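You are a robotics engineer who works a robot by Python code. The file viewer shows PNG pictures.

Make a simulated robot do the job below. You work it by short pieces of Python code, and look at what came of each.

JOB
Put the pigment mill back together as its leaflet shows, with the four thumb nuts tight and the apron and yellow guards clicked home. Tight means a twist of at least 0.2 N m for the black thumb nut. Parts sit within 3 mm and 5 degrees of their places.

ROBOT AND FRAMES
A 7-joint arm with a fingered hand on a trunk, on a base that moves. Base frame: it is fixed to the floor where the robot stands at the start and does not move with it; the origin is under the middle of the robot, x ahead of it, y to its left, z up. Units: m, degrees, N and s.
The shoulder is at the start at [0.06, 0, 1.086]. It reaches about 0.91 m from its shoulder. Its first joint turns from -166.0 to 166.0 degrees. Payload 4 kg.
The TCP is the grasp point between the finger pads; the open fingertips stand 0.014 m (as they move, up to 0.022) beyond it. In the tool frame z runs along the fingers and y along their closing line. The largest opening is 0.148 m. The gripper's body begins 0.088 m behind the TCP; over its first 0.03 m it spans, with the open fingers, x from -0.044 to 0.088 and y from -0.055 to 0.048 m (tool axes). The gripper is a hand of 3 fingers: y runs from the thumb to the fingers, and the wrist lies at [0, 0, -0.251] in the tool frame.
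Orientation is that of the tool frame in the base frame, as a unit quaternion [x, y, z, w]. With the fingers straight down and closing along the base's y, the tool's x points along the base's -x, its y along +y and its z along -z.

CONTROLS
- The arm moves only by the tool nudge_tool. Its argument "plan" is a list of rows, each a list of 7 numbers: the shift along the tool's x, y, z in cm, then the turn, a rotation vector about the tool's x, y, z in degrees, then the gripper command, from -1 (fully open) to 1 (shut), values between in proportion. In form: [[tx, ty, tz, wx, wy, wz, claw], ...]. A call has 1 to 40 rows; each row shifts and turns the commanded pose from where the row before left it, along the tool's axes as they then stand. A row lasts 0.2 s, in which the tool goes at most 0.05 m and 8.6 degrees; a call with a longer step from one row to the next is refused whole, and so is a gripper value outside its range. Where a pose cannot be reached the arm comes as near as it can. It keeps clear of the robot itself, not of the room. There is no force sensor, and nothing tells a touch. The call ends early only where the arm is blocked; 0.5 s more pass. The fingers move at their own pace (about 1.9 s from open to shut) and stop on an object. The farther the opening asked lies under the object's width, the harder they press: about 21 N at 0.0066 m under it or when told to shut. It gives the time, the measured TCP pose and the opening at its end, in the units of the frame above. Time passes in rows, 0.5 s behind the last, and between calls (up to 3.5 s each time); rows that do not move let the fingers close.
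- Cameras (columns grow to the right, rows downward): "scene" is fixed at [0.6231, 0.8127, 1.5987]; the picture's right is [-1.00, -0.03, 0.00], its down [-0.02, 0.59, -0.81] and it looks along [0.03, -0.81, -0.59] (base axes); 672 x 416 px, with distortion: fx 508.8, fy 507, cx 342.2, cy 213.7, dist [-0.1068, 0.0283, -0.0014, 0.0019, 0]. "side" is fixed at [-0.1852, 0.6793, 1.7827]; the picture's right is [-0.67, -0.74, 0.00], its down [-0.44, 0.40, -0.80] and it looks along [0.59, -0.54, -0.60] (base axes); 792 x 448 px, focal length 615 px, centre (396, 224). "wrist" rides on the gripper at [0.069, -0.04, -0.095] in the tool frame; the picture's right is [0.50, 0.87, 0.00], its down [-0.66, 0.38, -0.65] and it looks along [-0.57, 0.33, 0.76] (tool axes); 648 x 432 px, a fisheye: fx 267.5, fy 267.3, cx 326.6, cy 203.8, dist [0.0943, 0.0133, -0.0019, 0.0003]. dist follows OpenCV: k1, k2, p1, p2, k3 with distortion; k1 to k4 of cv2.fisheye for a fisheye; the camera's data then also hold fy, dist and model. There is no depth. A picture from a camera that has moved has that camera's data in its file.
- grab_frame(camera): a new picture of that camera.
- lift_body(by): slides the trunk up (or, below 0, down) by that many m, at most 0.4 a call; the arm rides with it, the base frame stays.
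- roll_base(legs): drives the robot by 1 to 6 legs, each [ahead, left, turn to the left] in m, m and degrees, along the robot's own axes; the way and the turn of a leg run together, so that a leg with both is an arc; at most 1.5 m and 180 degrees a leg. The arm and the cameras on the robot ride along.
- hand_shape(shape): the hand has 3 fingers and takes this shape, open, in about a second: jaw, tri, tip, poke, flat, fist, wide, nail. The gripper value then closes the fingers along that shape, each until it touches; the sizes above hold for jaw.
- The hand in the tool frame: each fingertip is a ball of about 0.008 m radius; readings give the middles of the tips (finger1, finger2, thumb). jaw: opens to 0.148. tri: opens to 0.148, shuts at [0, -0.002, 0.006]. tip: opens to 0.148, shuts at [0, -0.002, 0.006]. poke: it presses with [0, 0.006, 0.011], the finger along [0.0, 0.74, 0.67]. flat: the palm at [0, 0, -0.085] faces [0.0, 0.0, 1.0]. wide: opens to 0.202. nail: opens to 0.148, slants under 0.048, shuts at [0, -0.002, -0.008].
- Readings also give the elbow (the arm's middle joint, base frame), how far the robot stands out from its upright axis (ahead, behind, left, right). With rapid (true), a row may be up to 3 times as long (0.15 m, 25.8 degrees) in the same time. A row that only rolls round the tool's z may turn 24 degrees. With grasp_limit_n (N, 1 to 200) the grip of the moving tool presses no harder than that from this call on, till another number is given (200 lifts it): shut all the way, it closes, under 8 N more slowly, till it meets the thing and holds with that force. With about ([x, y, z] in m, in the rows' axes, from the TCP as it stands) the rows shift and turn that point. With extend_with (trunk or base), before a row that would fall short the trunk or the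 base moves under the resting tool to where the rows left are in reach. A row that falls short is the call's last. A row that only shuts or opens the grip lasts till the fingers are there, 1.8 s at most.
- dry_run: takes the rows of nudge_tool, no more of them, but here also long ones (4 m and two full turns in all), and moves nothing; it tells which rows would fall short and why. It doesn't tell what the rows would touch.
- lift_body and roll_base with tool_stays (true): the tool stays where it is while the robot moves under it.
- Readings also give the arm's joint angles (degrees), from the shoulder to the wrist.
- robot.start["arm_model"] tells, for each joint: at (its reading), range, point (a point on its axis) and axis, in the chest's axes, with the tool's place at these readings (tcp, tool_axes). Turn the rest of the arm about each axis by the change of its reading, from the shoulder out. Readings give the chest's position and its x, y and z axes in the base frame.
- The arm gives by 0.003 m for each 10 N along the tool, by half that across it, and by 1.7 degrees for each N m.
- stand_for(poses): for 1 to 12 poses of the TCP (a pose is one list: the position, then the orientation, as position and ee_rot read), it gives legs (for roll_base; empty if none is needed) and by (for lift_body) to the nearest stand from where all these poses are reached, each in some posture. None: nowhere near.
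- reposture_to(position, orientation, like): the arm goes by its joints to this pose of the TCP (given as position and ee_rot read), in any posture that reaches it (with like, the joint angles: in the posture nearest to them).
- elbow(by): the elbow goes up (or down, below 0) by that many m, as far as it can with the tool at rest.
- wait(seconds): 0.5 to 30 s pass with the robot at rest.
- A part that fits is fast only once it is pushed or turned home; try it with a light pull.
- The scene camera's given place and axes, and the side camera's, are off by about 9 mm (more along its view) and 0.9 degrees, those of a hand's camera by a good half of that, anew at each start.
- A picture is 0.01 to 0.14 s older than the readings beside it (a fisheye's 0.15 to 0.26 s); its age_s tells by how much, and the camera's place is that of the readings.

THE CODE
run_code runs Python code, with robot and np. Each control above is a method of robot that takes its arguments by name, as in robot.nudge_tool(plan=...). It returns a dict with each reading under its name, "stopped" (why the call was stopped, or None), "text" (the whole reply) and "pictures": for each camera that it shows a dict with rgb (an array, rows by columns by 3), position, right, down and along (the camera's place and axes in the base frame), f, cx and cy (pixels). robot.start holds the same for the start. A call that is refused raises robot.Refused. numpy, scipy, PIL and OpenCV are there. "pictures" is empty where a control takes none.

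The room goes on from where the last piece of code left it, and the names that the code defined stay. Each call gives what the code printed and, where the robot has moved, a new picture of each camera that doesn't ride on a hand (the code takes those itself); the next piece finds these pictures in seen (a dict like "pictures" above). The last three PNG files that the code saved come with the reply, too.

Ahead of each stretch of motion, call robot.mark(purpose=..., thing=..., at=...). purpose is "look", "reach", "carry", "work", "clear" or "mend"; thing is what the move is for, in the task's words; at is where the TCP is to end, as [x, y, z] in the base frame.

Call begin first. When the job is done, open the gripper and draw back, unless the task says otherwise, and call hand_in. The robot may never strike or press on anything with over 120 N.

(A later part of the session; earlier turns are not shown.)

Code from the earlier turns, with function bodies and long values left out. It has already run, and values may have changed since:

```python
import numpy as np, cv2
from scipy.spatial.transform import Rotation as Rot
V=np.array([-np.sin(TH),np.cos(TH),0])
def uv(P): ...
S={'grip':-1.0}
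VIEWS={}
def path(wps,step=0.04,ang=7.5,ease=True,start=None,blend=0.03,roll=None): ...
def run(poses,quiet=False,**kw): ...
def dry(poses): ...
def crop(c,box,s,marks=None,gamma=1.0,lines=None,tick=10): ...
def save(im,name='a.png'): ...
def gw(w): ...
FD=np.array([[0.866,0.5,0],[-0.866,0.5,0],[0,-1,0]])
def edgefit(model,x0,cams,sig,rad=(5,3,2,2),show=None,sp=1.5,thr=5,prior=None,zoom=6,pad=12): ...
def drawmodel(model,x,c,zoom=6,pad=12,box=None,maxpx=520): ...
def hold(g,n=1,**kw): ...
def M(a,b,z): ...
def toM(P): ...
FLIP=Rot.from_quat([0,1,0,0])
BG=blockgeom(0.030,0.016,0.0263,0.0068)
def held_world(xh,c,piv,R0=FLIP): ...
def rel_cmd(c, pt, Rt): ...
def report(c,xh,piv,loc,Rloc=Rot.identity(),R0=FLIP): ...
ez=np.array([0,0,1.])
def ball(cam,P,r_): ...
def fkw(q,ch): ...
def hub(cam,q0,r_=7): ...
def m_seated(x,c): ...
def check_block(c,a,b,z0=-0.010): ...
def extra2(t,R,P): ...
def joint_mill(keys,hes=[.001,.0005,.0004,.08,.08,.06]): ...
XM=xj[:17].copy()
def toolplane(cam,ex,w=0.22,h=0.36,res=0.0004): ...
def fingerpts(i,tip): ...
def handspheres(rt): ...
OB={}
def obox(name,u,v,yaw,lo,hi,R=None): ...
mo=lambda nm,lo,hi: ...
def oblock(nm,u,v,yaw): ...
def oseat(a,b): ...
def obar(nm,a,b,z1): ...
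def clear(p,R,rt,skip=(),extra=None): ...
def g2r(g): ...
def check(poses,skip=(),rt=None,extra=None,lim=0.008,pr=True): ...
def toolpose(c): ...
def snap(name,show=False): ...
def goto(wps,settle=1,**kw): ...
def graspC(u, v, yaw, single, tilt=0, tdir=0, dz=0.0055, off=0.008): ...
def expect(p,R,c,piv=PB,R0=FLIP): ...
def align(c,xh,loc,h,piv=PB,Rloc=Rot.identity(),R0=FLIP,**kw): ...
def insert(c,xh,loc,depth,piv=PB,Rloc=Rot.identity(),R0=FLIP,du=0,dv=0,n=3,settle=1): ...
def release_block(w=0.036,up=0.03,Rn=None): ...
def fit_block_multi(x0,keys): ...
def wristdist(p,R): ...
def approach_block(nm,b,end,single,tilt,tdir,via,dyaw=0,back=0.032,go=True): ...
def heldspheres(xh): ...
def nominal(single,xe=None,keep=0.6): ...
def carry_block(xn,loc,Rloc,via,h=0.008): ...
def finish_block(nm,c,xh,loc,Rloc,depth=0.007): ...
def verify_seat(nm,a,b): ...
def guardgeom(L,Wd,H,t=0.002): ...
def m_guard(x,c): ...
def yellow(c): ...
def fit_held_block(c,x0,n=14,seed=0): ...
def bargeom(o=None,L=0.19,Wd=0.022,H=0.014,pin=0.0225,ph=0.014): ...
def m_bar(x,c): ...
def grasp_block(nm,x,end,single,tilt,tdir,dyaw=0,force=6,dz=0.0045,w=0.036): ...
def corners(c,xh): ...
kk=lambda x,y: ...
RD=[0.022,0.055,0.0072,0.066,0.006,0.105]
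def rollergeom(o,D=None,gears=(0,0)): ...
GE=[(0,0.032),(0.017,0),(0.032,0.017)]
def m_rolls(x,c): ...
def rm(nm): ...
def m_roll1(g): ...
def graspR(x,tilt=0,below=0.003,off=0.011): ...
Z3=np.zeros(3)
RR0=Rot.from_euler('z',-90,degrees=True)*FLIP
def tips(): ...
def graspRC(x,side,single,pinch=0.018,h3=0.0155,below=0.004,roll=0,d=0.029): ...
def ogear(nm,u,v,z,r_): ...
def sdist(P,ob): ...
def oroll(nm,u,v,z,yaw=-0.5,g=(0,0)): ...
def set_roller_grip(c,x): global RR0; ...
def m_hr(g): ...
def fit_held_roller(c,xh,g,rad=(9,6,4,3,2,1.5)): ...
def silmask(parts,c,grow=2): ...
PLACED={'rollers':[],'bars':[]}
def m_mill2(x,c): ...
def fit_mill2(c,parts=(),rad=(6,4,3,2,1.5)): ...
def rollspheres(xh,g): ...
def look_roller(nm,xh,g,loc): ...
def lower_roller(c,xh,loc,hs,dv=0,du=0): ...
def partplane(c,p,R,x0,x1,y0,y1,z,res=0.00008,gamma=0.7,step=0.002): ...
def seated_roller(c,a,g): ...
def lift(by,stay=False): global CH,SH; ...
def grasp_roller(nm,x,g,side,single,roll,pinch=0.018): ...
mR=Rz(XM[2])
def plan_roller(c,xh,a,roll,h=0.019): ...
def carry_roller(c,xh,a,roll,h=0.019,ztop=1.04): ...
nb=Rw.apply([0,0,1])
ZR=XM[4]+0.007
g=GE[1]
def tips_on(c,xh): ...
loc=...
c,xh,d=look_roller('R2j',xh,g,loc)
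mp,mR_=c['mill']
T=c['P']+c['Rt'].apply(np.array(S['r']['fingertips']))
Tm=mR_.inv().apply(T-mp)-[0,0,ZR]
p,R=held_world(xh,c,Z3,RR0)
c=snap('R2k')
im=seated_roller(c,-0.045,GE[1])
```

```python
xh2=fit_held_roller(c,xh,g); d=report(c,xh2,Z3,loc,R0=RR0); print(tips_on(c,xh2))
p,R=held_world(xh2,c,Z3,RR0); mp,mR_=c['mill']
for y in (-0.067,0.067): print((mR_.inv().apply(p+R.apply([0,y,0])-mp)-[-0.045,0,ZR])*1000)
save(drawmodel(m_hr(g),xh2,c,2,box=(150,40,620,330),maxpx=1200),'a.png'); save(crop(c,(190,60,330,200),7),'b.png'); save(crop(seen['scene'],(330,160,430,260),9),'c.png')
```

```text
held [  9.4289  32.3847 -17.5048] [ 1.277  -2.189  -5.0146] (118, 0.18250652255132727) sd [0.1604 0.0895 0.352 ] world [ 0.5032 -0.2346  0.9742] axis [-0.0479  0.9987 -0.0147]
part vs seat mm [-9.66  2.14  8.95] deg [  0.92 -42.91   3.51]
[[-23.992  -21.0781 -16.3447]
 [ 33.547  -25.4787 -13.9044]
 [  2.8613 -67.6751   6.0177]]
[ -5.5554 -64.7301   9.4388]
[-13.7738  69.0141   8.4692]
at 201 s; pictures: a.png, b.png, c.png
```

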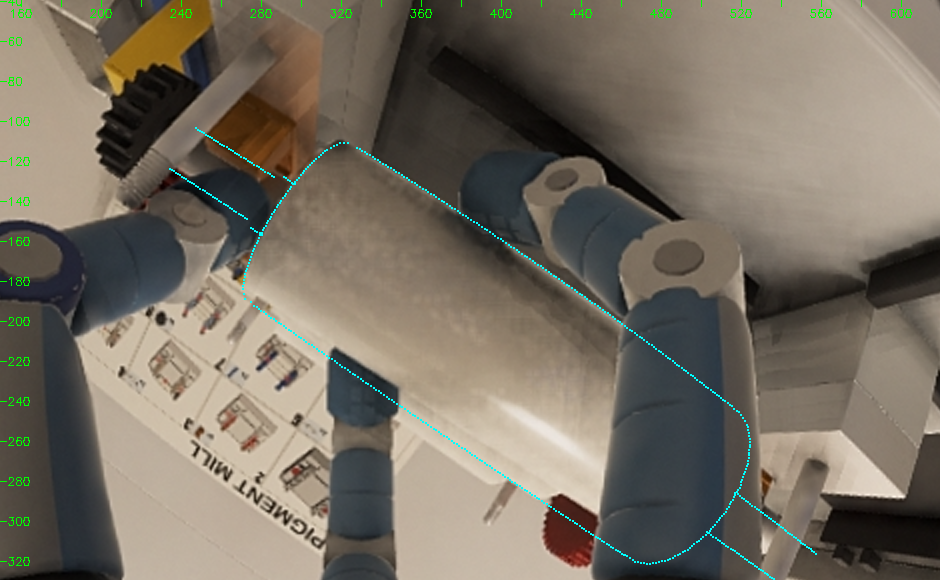

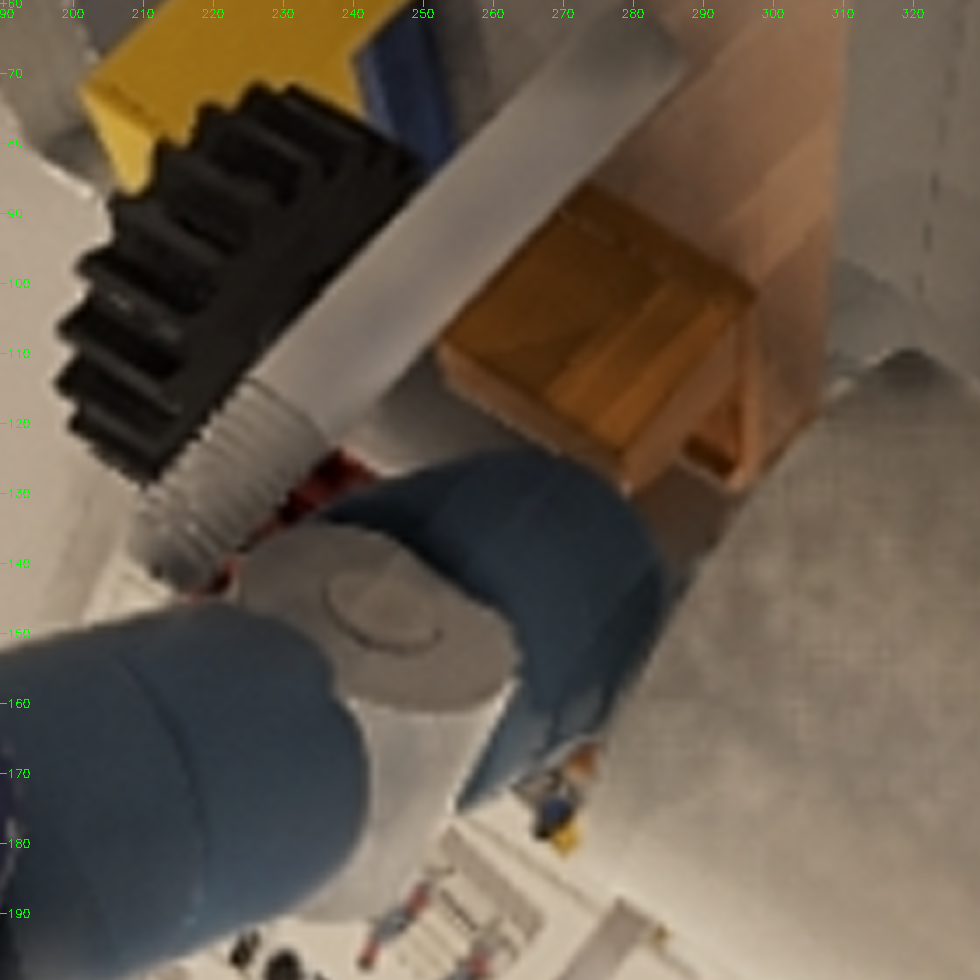

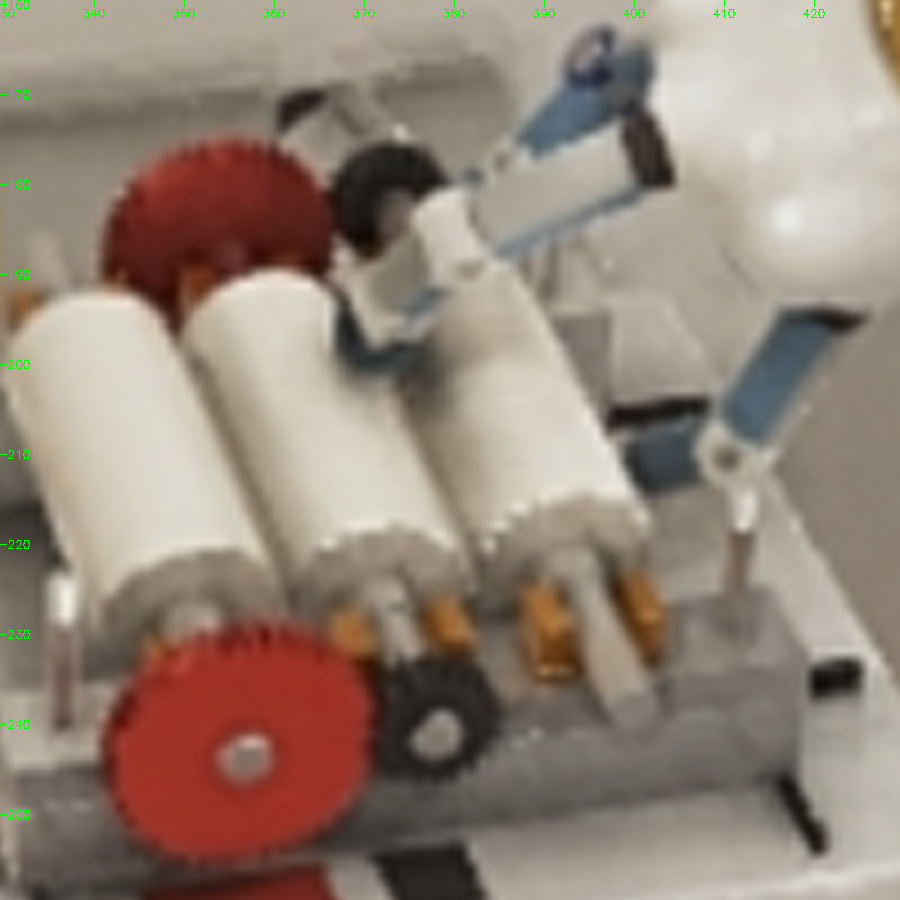

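```python
q=uv(M(-0.045,0,ZR)); oroll('seatR2',q[0],q[1],ZR,XM[2],GE[1])
off=M(0,0,0)-c['mill'][0]; off[2]=0; print(uv(off))
P0=c['P']+off; R0_=c['Rt']; eb_=mR.apply([0,1,0]); ea_=mR.apply([1,0,0])
piv=P0+R0_.apply(S['r']['fingertips'][1])
def pose_(ang,da,db,dz): 
    dR=Rot.from_rotvec(eb_*np.radians(ang)); return piv+dR.apply(P0-piv)+da*ea_+db*eb_+dz*ez, dR*R0_
def cl_(p,R,r): 
    cl=clear(p,R,r); return {k:round(float(v)*1000,1) for k,v in cl.items() if v<0.005}
print(cl_(P0,R0_,[0.036,0.032,0.031]))
for a in [(5,-0.002,0.0005,0.001,0.037),(10,-0.004,0.001,0.003,0.039),(15,-0.005,0.001,0.006,0.040),(20,-0.005,0.001,0.012,0.040),(25,-0.005,0.001,0.022,0.040),(28,-0.005,0.001,0.04,0.040)]:
    p,R=pose_(*a[:4]); print(a,cl_(p,R,a[4]), np.round((toM(p+R.apply(FD[0]*a[4]+[0,0,0.006]))-[-0.045,0,ZR])*1000,1))
```

```text
[-0.0003  0.0061  0.    ]
{'studNR': 3.3, 'seat-1-1': 4.2, 'seatR1': 0.8, 'seatR2': -5.9, 'seatR2_s': 4.0}
(5, -0.002, 0.0005, 0.001, 0.037) {'studNR': 1.8, 'seatR1': 1.7, 'seatR2': -3.0} [-23.9 -11.2 -14.5]
(10, -0.004, 0.001, 0.003, 0.039) {'studNR': 3.0, 'seatR1': 3.5, 'seatR2': 0.9} [-30.2  -9.7  -9.6]
(15, -0.005, 0.001, 0.006, 0.04) {'seatR2': 4.0} [-34.6  -9.2  -2.8]
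(20, -0.005, 0.001, 0.012, 0.04) {} [-37.1  -9.2   7.9]
(25, -0.005, 0.001, 0.022, 0.04) {} [-39.1  -9.2  22.9]
(28, -0.005, 0.001, 0.04, 0.04) {} [-40.1  -9.2  43.9]
at 201 s; pictures: none, as the robot has not moved
```

```python
def milloff(c,loc=(0,0,0.96)): mp,mR_=c['mill']; return M(*loc)-(mp+mR_.apply(loc))
off=milloff(c,(-0.045,-0.03,0.97)); print(uv(off))
P0=c['P']+off; piv=P0+R0_.apply(S['r']['fingertips'][1])
print(cl_(P0,R0_,[0.036,0.032,0.031]))
A_=[(5,-0.0015,0.001,0.002,0.036),(10,-0.003,0.003,0.004,0.038),(15,-0.005,0.003,0.007,0.039),(20,-0.005,0.002,0.013,0.040),(25,-0.005,0.001,0.024,0.040),(28,-0.005,0.001,0.04,0.040)]
for a in A_:
    p,R=pose_(*a[:4]); print(a,cl_(p,R,a[4]), np.round((toM(p+R.apply(FD[0]*a[4]+[0,0,0.006]))-[-0.045,0,ZR])*1000,1))
```

```text
[ 0.0022 -0.0011  0.0002]
{'studNR': -2.1, 'seat-1-1': 1.1, 'seatR1': -0.7, 'seatR2': -7.1, 'seatR2_s': 2.9}
(5, -0.0015, 0.001, 0.002, 0.036) {'studNR': 0.5, 'seatR1': 1.1, 'seatR2': -7.1} [-20.3 -18.4 -12.6]
(10, -0.003, 0.003, 0.004, 0.038) {'studNR': 4.3, 'seatR1': 2.9, 'seatR2': -3.7} [-26.  -15.4  -7.8]
(15, -0.005, 0.003, 0.007, 0.039) {'seatR2': 0.7} [-31.4 -14.9  -1. ]
(20, -0.005, 0.002, 0.013, 0.04) {} [-34.5 -15.4   9.1]
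(25, -0.005, 0.001, 0.024, 0.04) {} [-36.5 -16.4  25.1]
(28, -0.005, 0.001, 0.04, 0.04) {} [-37.5 -16.4  44.1]
at 201 s; pictures: none, as the robot has not moved
```

```python
A_[0]=(5,-0.002,0.0015,0.002,0.037)
wp=[]
for a in A_:
    p,R=pose_(*a[:4]); pt,Rt=rel_cmd(c,p-off,R); wp.append((pt,Rt,gw(2*(a[4]-0.008))))
robot.mark(purpose='clear',thing='front roller',at=list(wp[-1][0]))
run(wp+[wp[-1]]*2)
PLACED['rollers'].append((-0.045,GE[1]))
c=snap('R2l'); fit_mill2(c); im=seated_roller(c,-0.045,GE[1]); save(im,'a.png'); save(crop(c,(100,0,640,340),2),'b.png')
```

```text
t 202.5 stop None p [ 0.5596 -0.1247  1.0309] err mm [ 0.  -1.1  0.1] deg [ 0.46 -0.21  0.43] w 0.0632 q [-63.0, -23.0, -42.4, 113.3, -42.3, 83.1, -56.4] trunk [-0.366, 0.224]
mill [-0.3581  0.3555] -0.19531424716436907 0.7645709147910201 [-0.2228 -0.3571] (700, 0.254673717071501)
roller in mill mm [-0.2926 -1.9457 10.8523] [-2.0116  0.3306] (145, 0.12719958291437072)
at 203 s; pictures: scene, side, a.png, b.png
```

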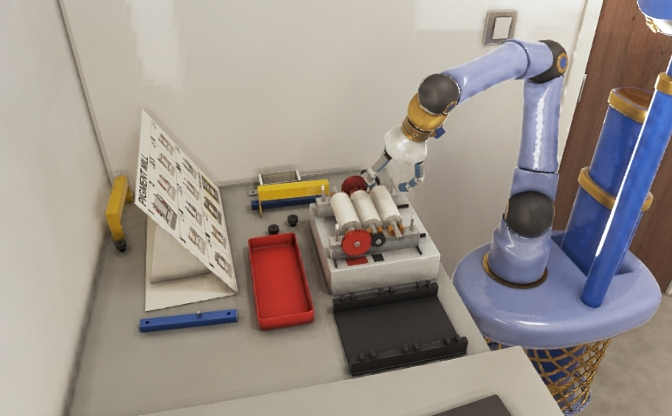

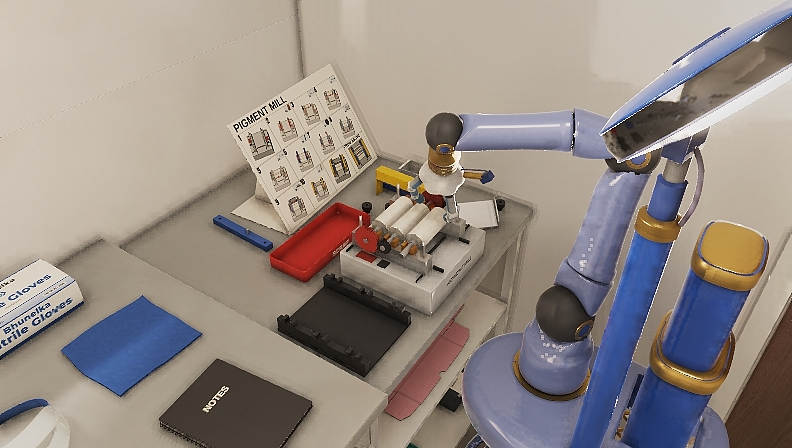

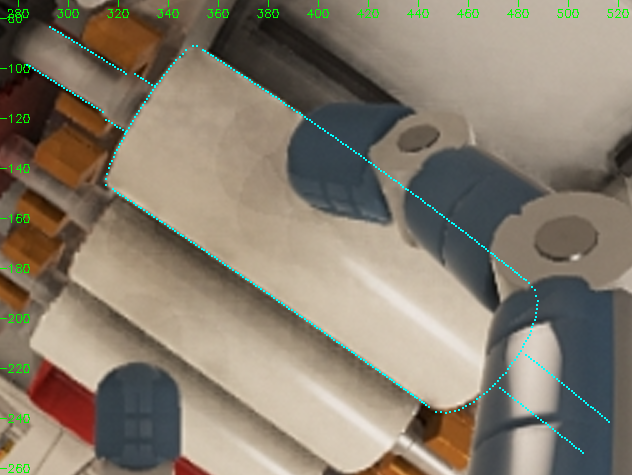

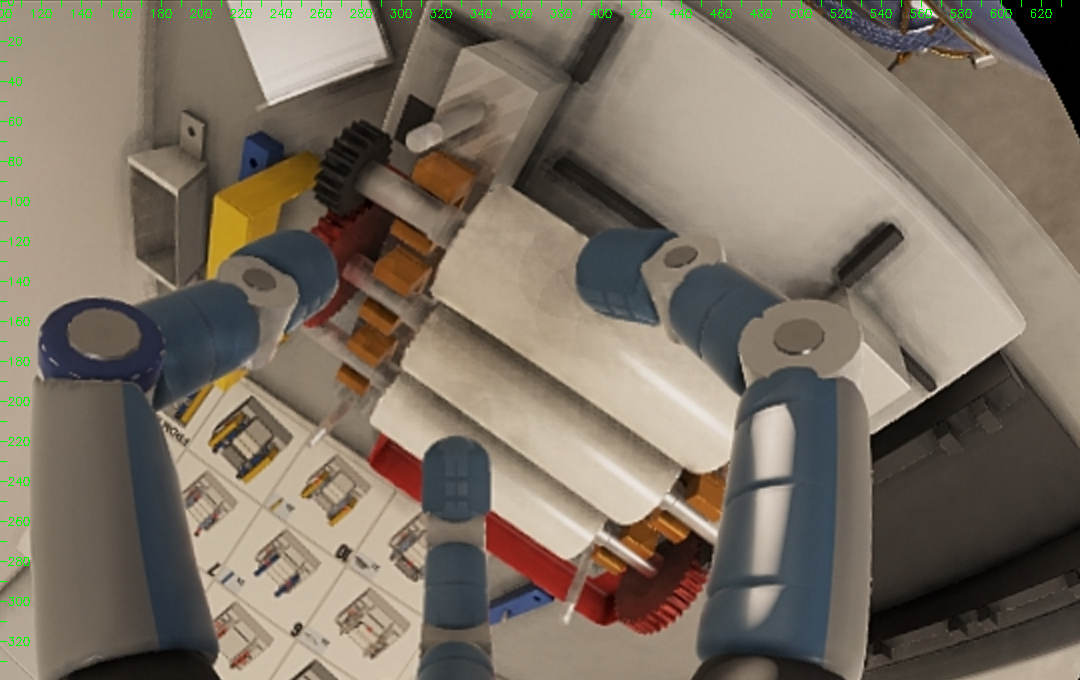

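```python
off=milloff(c,(-0.045,-0.03,0.97))
Rn=mR*Rot.from_euler('x',10,degrees=True)*FLIP     # wrist leaning to the right
print(uv(Rn.apply([0,0,-1])),uv(Rn.apply(FD[2])))
r_=0.031; tt=FD[2]*r_+[0,0,0.0058]
def thumb_at(b,z): return M(-0.045,b,ZR+z)-Rn.apply(tt)
OB['seatR2']=(M(-0.045,-0.002,ZR+0.0038),mR*Rot.from_euler('x',-2,degrees=True),0.022,0.055,0)
wps=[(thumb_at(-0.068,0.05),Rn,gw(0.046)),(thumb_at(-0.0675,0.0235),Rn,gw(0.046))]
ps=path(wps,step=0.02,ang=7.5,blend=0.01); check(ps,lim=0.008); check([(thumb_at(-0.061,0.0225),Rn,gw(0.046))]); t=dry(ps)
if 'every row' in t:
    robot.mark(purpose='mend',thing='front roller',at=list(thumb_at(-0.061,0.023)))
    run([(*rel_cmd(c,p-off,R),g_) for p,R,g_ in ps+[ps[-1]]*2]); c=snap('R2m'); fit_mill2(c); save(seated_roller(c,-0.045,GE[1]),'a.png')
    mp,mR_=c['mill']; T=c['P']+c['Rt'].apply(np.array(S['r']['fingertips'])); print((mR_.inv().apply(T-mp)-[0,0,ZR])*1000); save(crop(c,(150,30,520,300),3),'b.png')
```

```text
[-0.0019 -0.1736  0.9848] [-0.0108 -0.9847 -0.1736]
clearance mm {'seatR1': (6.8, 7), 'seatR2': (2.3, 7)}
clearance mm {'seatR1': (5.9, 0), 'seatR2': (-4.3, 0), 'seatR2_s': (7.6, 0)}
dry: every row is in reach
fingertips at the last pose, as now bent (base frame): [[0.531, -0.117, 0.998], [0.598, -0.098, 0.999], [0.58, -0.165, 0.988]]
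t 204.8 stop None p [ 0.5703 -0.1274  1.0005] err mm [ 0.6 -1.7 -0.1] deg [-0.02 -0.38  0.1 ] w 0.0465 q [-81.8, -28.5, -76.7, 100.3, -18.3, 85.6, -81.6] trunk [-0.366, 0.224]
mill [-0.7779 -0.5335] -0.03364729817460643 1.3672147709639404 [-0.1711  0.0434] (642, 0.2480048698239844)
roller in mill mm [-0.1694 -1.3952  9.9206] [-2.9996 -0.2603] (186, 0.1649181917267075)
[[-71.0931 -21.6231  30.0322]
 [-17.2943 -20.6368  30.0643]
 [-43.0264 -66.6592  21.9143]]
at 205 s; pictures: scene, side, a.png, b.png
```

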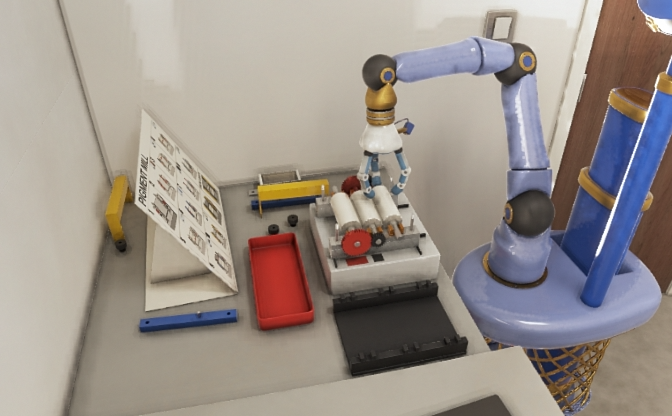

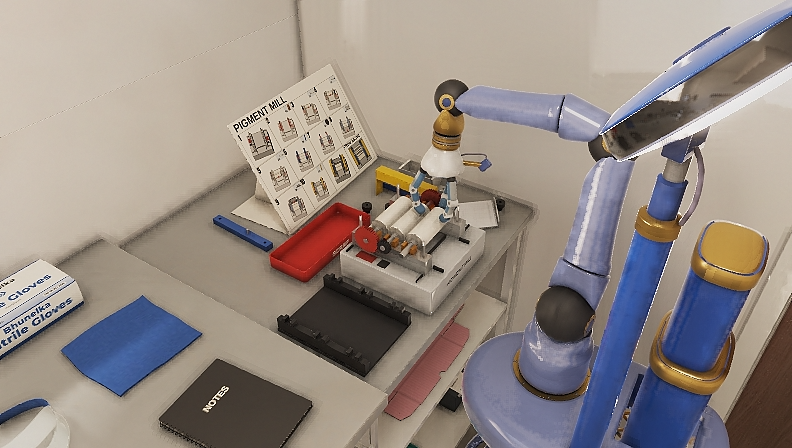

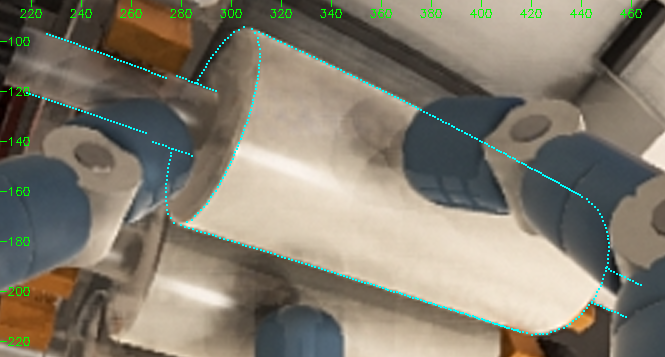

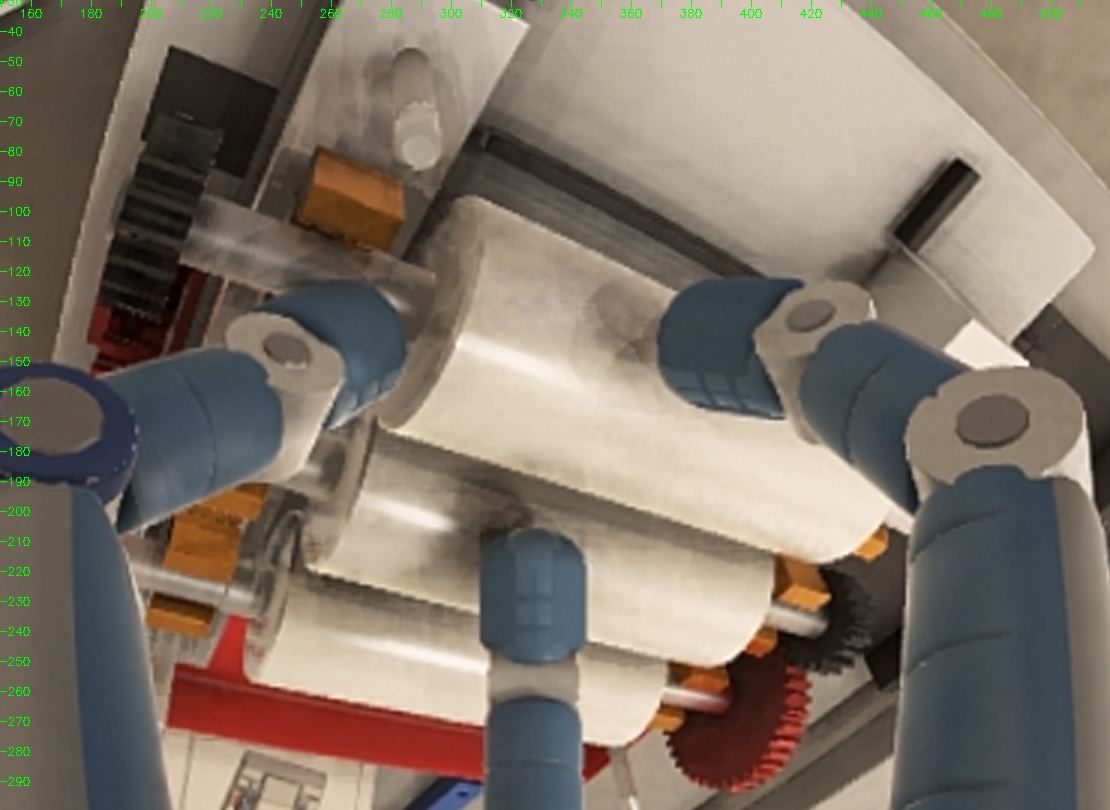

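```python
p0=S['cp'].copy(); run([(p0+eb_*s-ea_*0.0015*min(1,s/0.004)-ez*0.001*min(1,s/0.004),S['cR'],S['grip']) for s in (0.002,0.004,0.0055,0.007,0.0078,0.0078,0.0078)])
c=snap('R2n'); fit_mill2(c); save(seated_roller(c,-0.045,GE[1]),'a.png')
mp,mR_=c['mill']; T=c['P']+c['Rt'].apply(np.array(S['r']['fingertips'])); print((mR_.inv().apply(T-mp)-[0,0,ZR])*1000,tips()); save(crop(c,(150,30,520,300),3),'b.png')
```

```text
t 206.6 stop None p [ 0.5661 -0.1216  0.9997] err mm [-0.2 -3.   0.1] deg [-0.12 -0.51  0.09] w 0.0448 q [-81.5, -28.0, -75.8, 101.0, -17.8, 85.2, -80.8] trunk [-0.366, 0.224]
mill [-0.8831 -0.0715] 0.0007961670115903541 0.7501340940975869 [-0.1153  0.1011] (604, 0.24082901853753277)
roller in mill mm [-0.0138 -0.604   9.7442] [-3.0166 -0.3168] (190, 0.1373282349248595)
[[-72.3683 -14.8615  29.6638]
 [-18.5684 -13.9382  29.7421]
 [-45.2458 -60.8684  21.1088]] [[27.0, 15.2, 6.1], [-26.8, 16.1, 6.3], [-0.1, -31.6, 7.0]]
at 207 s; pictures: scene, side, a.png, b.png
```

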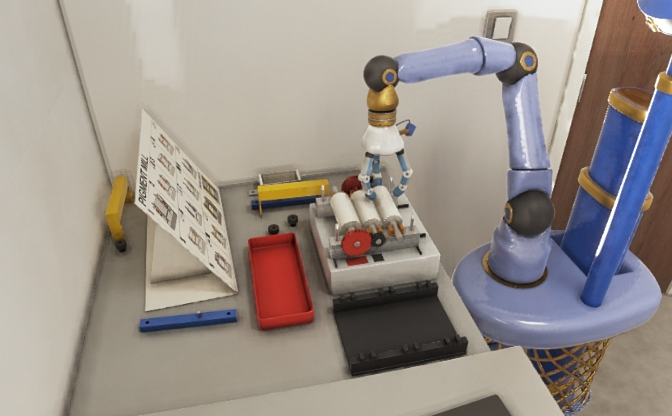

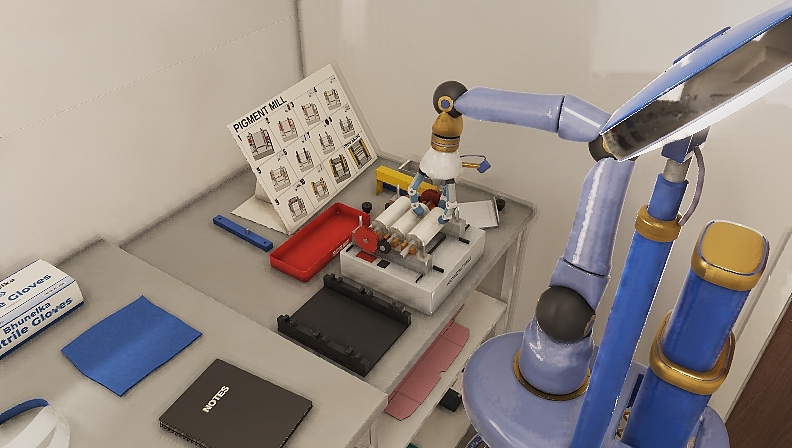

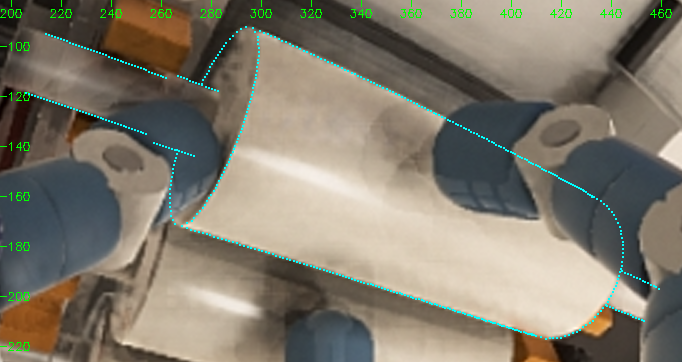

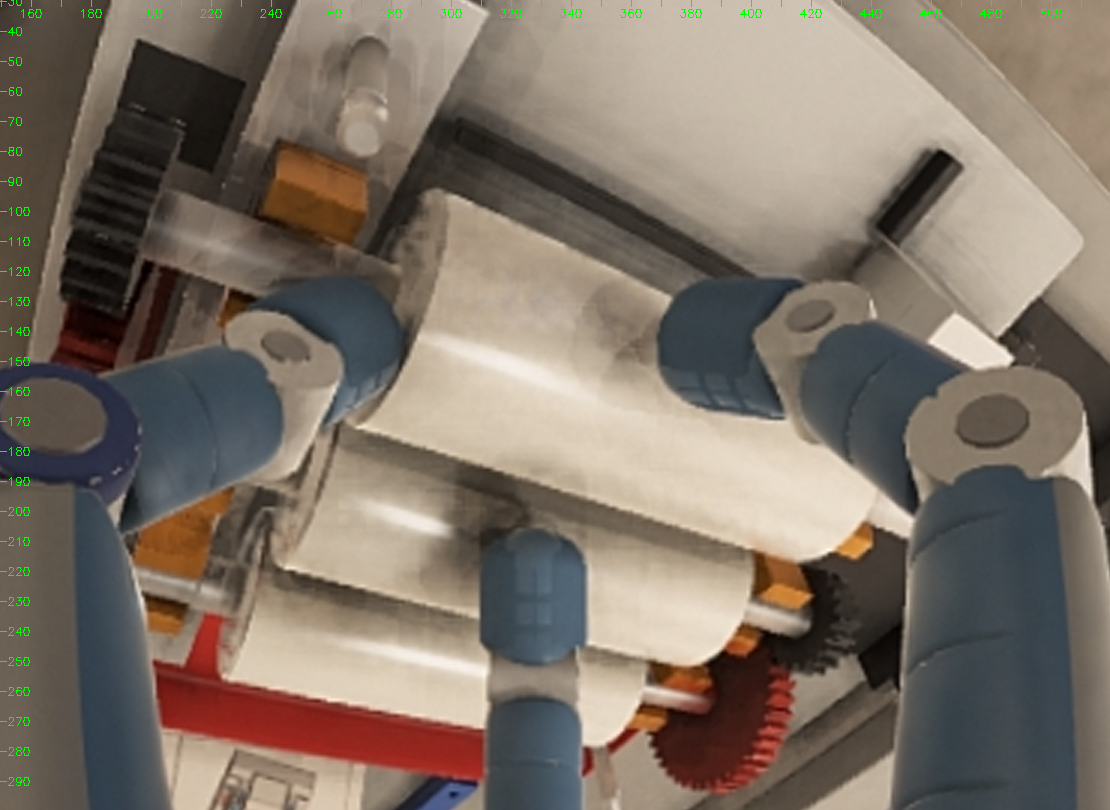

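```python
for nm in ('R2m','R2n'):
    c_=VIEWS[nm]; mp,mR_=c_['mill']
    for a,g_ in PLACED['rollers']:
        def f(x,c2):
            p=mp+mR_.apply(x[:3]); R=mR_*Rot.from_rotvec([x[3],0,x[4]],degrees=True); out=[(*rollergeom(R.inv().apply(c2['position']-p),None,g_),p,R)]
            for a2,g2 in PLACED['rollers']:
                if a2!=a: 
                    p2=mp+mR_.apply([a2,0,ZR+(0.003 if a2<-0.01 else 0)]); out.append(([],rollergeom(mR_.inv().apply(c2['position']-p2),None,g2)[1],p2,mR_))
            return out
        x_,sd=edgefit(f,[a,0,ZR+(0.003 if a<-0.01 else 0),-3 if a<-0.01 else 0,0],[c_],[.001,.002,.003,1,.5],rad=(4,3,2,1.5),sp=1.5); print(nm,round(a,3),(x_[:3]-[a,0,ZR])*1000,x_[3:],edgefit.q)
c_=VIEWS['R2m']; mp,mR_=c_['mill']
save(crop(c_,(170,40,330,180),7,gamma=0.7),'a.png')
save(crop(VIEWS['R2l'],(240,50,380,170),8,gamma=0.7),'b.png')
save(crop(VIEWS['R2n'],(370,170,480,290),8,gamma=0.7),'c.png')
```

```text
Traceback (most recent call last):
  File "code129", line 11, in <module>
    x_,sd=edgefit(f,[a,0,ZR+(0.003 if a<-0.01 else 0),-3 if a<-0.01 else 0,0],[c_],[.001,.002,.003,1,.5],rad=(4,3,2,1.5),sp=1.5); print(nm,round(a,3),(x_[:3]-[a,0,ZR])*1000,x_[3:],edgefit.q)
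          ~~~~~~~^^^^^^^^^^^^^^^^^^^^^^^^^^^^^^^^^^^^^^^^^^^^^^^^^^^^^^^^^^^^^^^^^^^^^^^^^^^^^^^^^^^^^^^^^^^^^^^^^^^^^^^^^^^^^^^
  File "code17", line 72, in edgefit
    q0=proj(c,R.apply(E[:,0])+p); q1=proj(c,R.apply(E[:,1])+p); ln=np.linalg.norm(q1-q0,axis=1); ei=[];tt=[]
                      ~^^^^^
IndexError: too many indices for array: array is 1-dimensional, but 2 were indexed
at 207 s; pictures: none, as the robot has not moved
```

```python
def fit_seated(c_,a,g_,x0=None,zs={}):
    mp,mR_=c_['mill']
    def f(x,c2):
        p=mp+mR_.apply(x[:3]); R=mR_*Rot.from_rotvec([x[3],0,x[4]],degrees=True); out=[(*rollergeom(R.inv().apply(c2['position']-p),None,g_),p,R)]
        for a2,g2 in PLACED['rollers']:
            if a2!=a: 
                p2=mp+mR_.apply([a2,0,ZR+zs.get(a2,0)]); out.append(([(np.zeros(3),np.array([0,0.001,0]))],rollergeom(mR_.inv().apply(c2['position']-p2),None,g2)[1],p2,mR_))
        return out
    x_,sd=edgefit(f,x0 or [a,0,ZR,0,0],[c_],[.001,.002,.003,1,.5],rad=(4,3,2,1.5),sp=1.5); print(round(a,3),(x_[:3]-[a,0,ZR])*1000,x_[3:],edgefit.q); return x_
for nm in ('R2m','R2n'):
    for a,g_ in PLACED['rollers']: fit_seated(VIEWS[nm],a,g_,[a,0,ZR+0.003,-3,0] if a<-0.01 else None,{-0.045:0.003})
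c_=VIEWS['R2m']; mp,mR_=c_['mill']
save(crop(c_,(170,40,330,180),7,gamma=0.7),'a.png')
save(crop(VIEWS['R2l'],(240,50,380,170),8,gamma=0.7),'b.png')
save(crop(VIEWS['R2n'],(370,170,480,290),8,gamma=0.7),'c.png')
```

```text
0.045 [ 0.7838 -0.8163 -0.5818] [-0.7745 -0.9353] (170, 0.13872692786131244)
0.0 [ 1.2438  0.6717 -0.8498] [-0.6592 -0.843 ] (144, 0.14423215253817304)
-0.045 [-0.1236 -1.4317  2.8691] [-3.0857 -0.3132] (229, 0.16187405563020654)
0.045 [ 0.7561 -0.9065 -0.5541] [-0.8445 -0.9655] (173, 0.17865770351237042)
0.0 [ 1.3513 -0.016  -0.9547] [ 0.0965 -0.1047] (145, 0.13952632994035363)
-0.045 [-0.0342 -0.7427  2.8026] [-3.199  -0.4108] (233, 0.15440888565341127)
at 207 s; pictures: a.png, b.png, c.png
```

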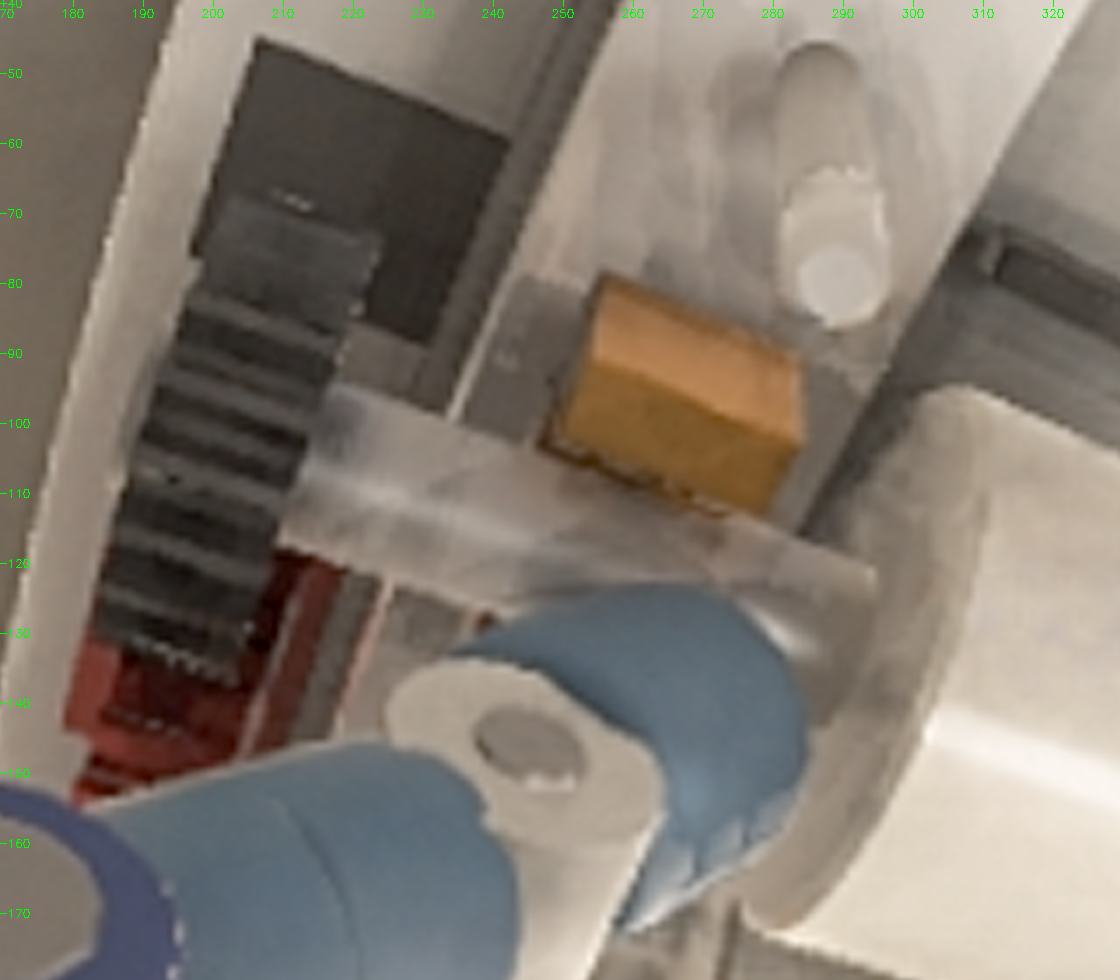

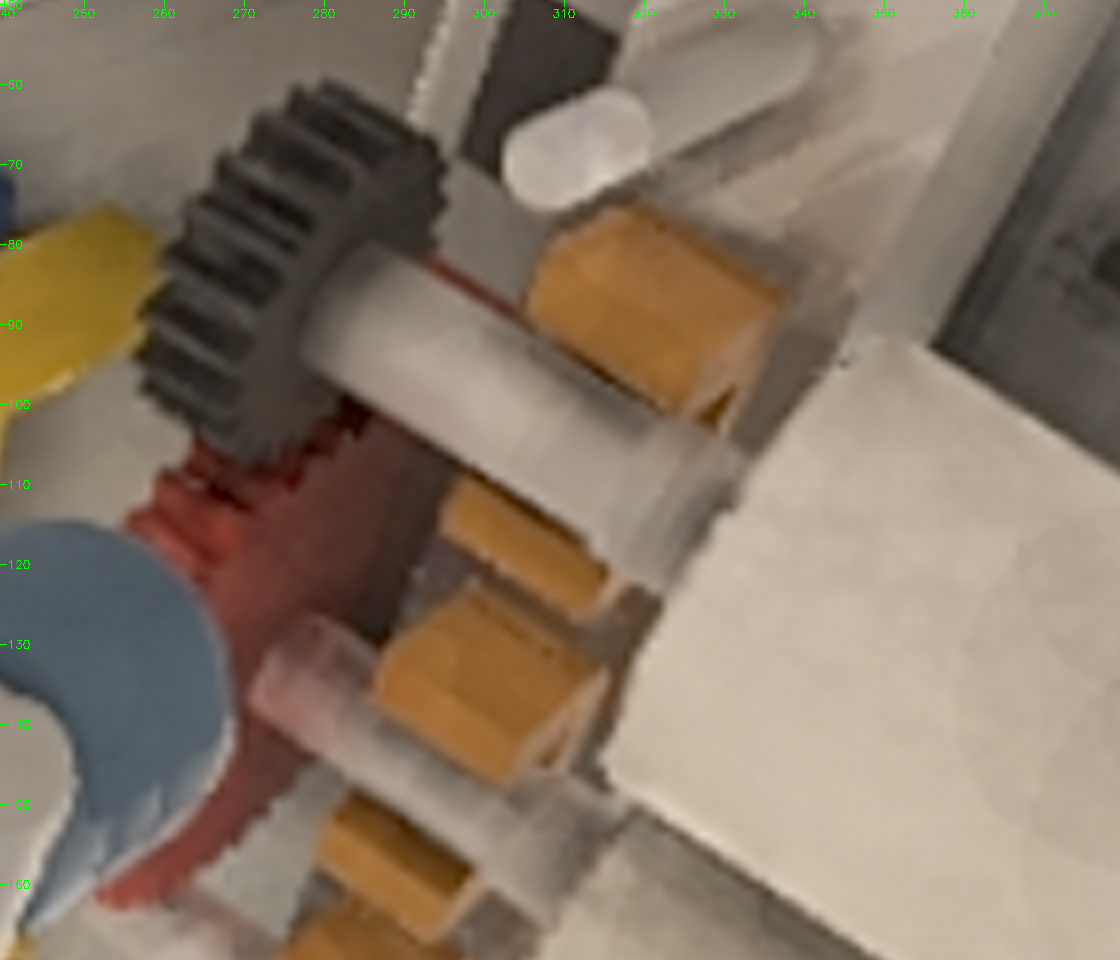

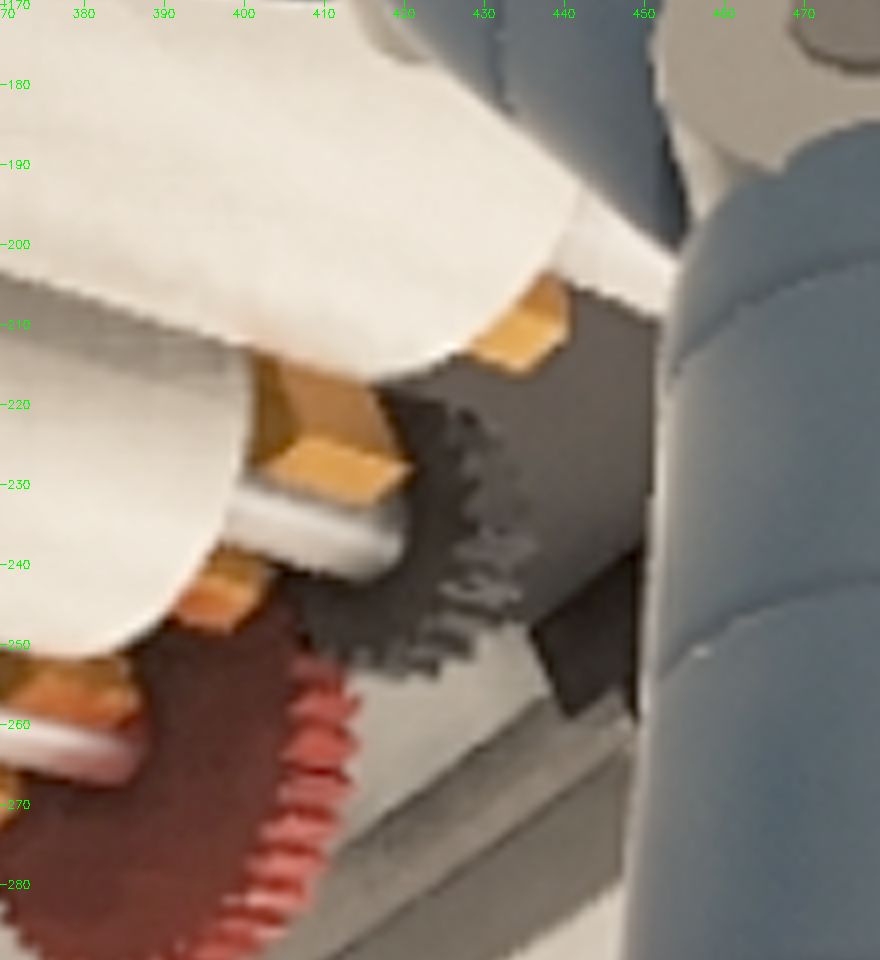

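```python
p0=S['cp'].copy(); run([(p0+eb_*s,S['cR'],S['grip']) for s in (0.001,0.002,0.0022,0.0022,0.0022)])
c=snap('R2o'); fit_mill2(c); fit_seated(c,-0.045,GE[1],[-0.045,0,ZR+0.001,-1,0])
mp,mR_=c['mill']; T=c['P']+c['Rt'].apply(np.array(S['r']['fingertips'])); print((mR_.inv().apply(T-mp)-[0,0,ZR])*1000,tips()); save(crop(c,(150,30,520,300),3),'b.png')
```

```text
t 207.7 stop None p [ 0.5654 -0.1186  1.0002] err mm [-0.3 -2.1  0.6] deg [-0.12 -0.51  0.09] w 0.047 q [-81.3, -27.8, -75.4, 101.2, -17.7, 85.1, -80.6] trunk [-0.366, 0.224]
mill [-0.6483  0.8261] 0.032375769222604545 1.1101394269970717 [-0.0905  0.1476] (593, 0.23413635761608967)
-0.045 [-0.1276  0.1093  2.6456] [-3.1763 -0.3657] (235, 0.16661827484100367)
[[-72.8929 -13.2161  29.6154]
 [-19.093  -12.3048  29.7804]
 [-45.6715 -59.8312  22.281 ]] [[27.0, 15.2, 6.1], [-26.8, 16.1, 6.3], [-0.2, -32.0, 5.8]]
at 208 s; pictures: scene, side, b.png
```

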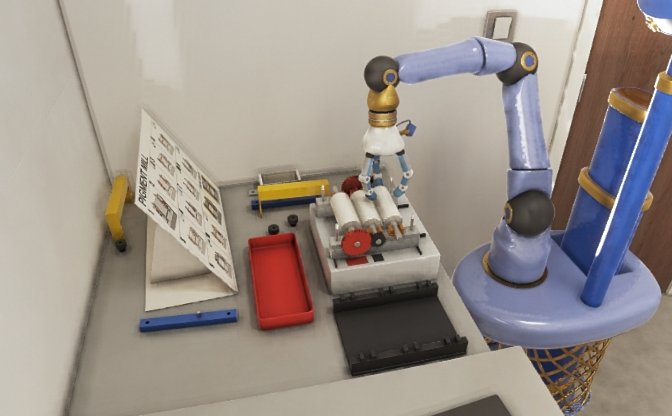

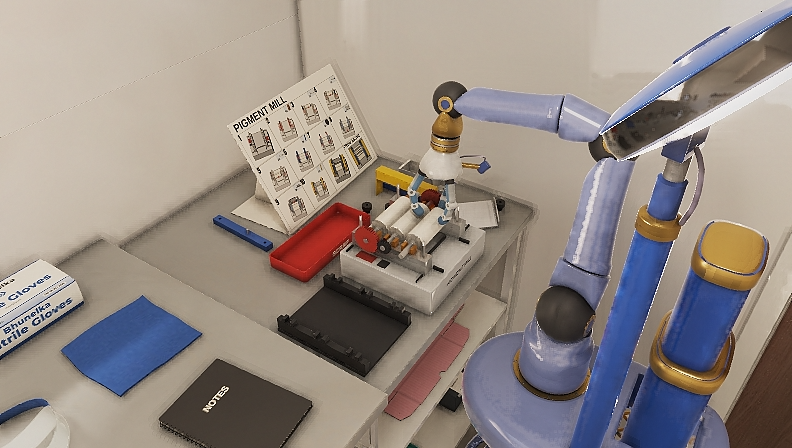

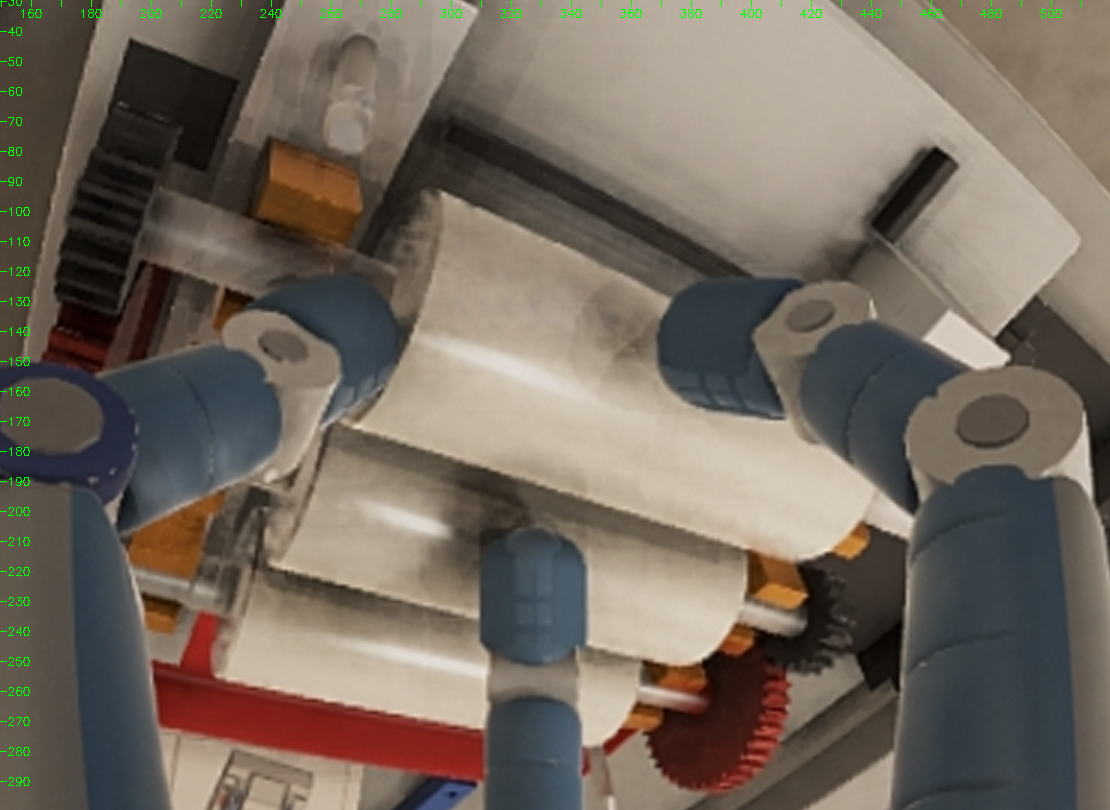

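```python
p0=S['cp'].copy(); run([(p0-ez*s+eb_*min(s,0.002)*0.25,S['cR'],S['grip']) for s in (0.0015,0.003,0.0045,0.005,0.005,0.005)])
c=snap('R2p'); fit_mill2(c); fit_seated(c,-0.045,GE[1],[-0.045,0,ZR+0.001,-1,0])
mp,mR_=c['mill']; T=c['P']+c['Rt'].apply(np.array(S['r']['fingertips'])); print((mR_.inv().apply(T-mp)-[0,0,ZR])*1000,tips()); save(crop(c,(150,30,520,300),3),'b.png')
```

```text
t 209.1 stop None p [ 0.566  -0.1197  0.9979] err mm [ 0.4 -3.7  3.3] deg [-0.32 -0.75 -0.03] w 0.0452 q [-81.4, -27.7, -75.6, 101.6, -18.0, 84.6, -80.5] trunk [-0.366, 0.224]
mill [-1.0147  0.1723] -0.03174419923693417 1.8579762227152727 [-0.1576  0.0884] (588, 0.2385792615301664)
-0.045 [-0.0561 -0.1363  2.5723] [-2.2506  0.0548] (223, 0.16226166829838218)
[[-72.5333 -13.5657  26.2883]
 [-18.7328 -12.7037  26.5098]
 [-45.749  -59.1154  19.7645]] [[27.0, 15.2, 6.1], [-26.8, 16.1, 6.3], [0.2, -30.8, 5.4]]
at 209 s; pictures: scene, side, b.png
```

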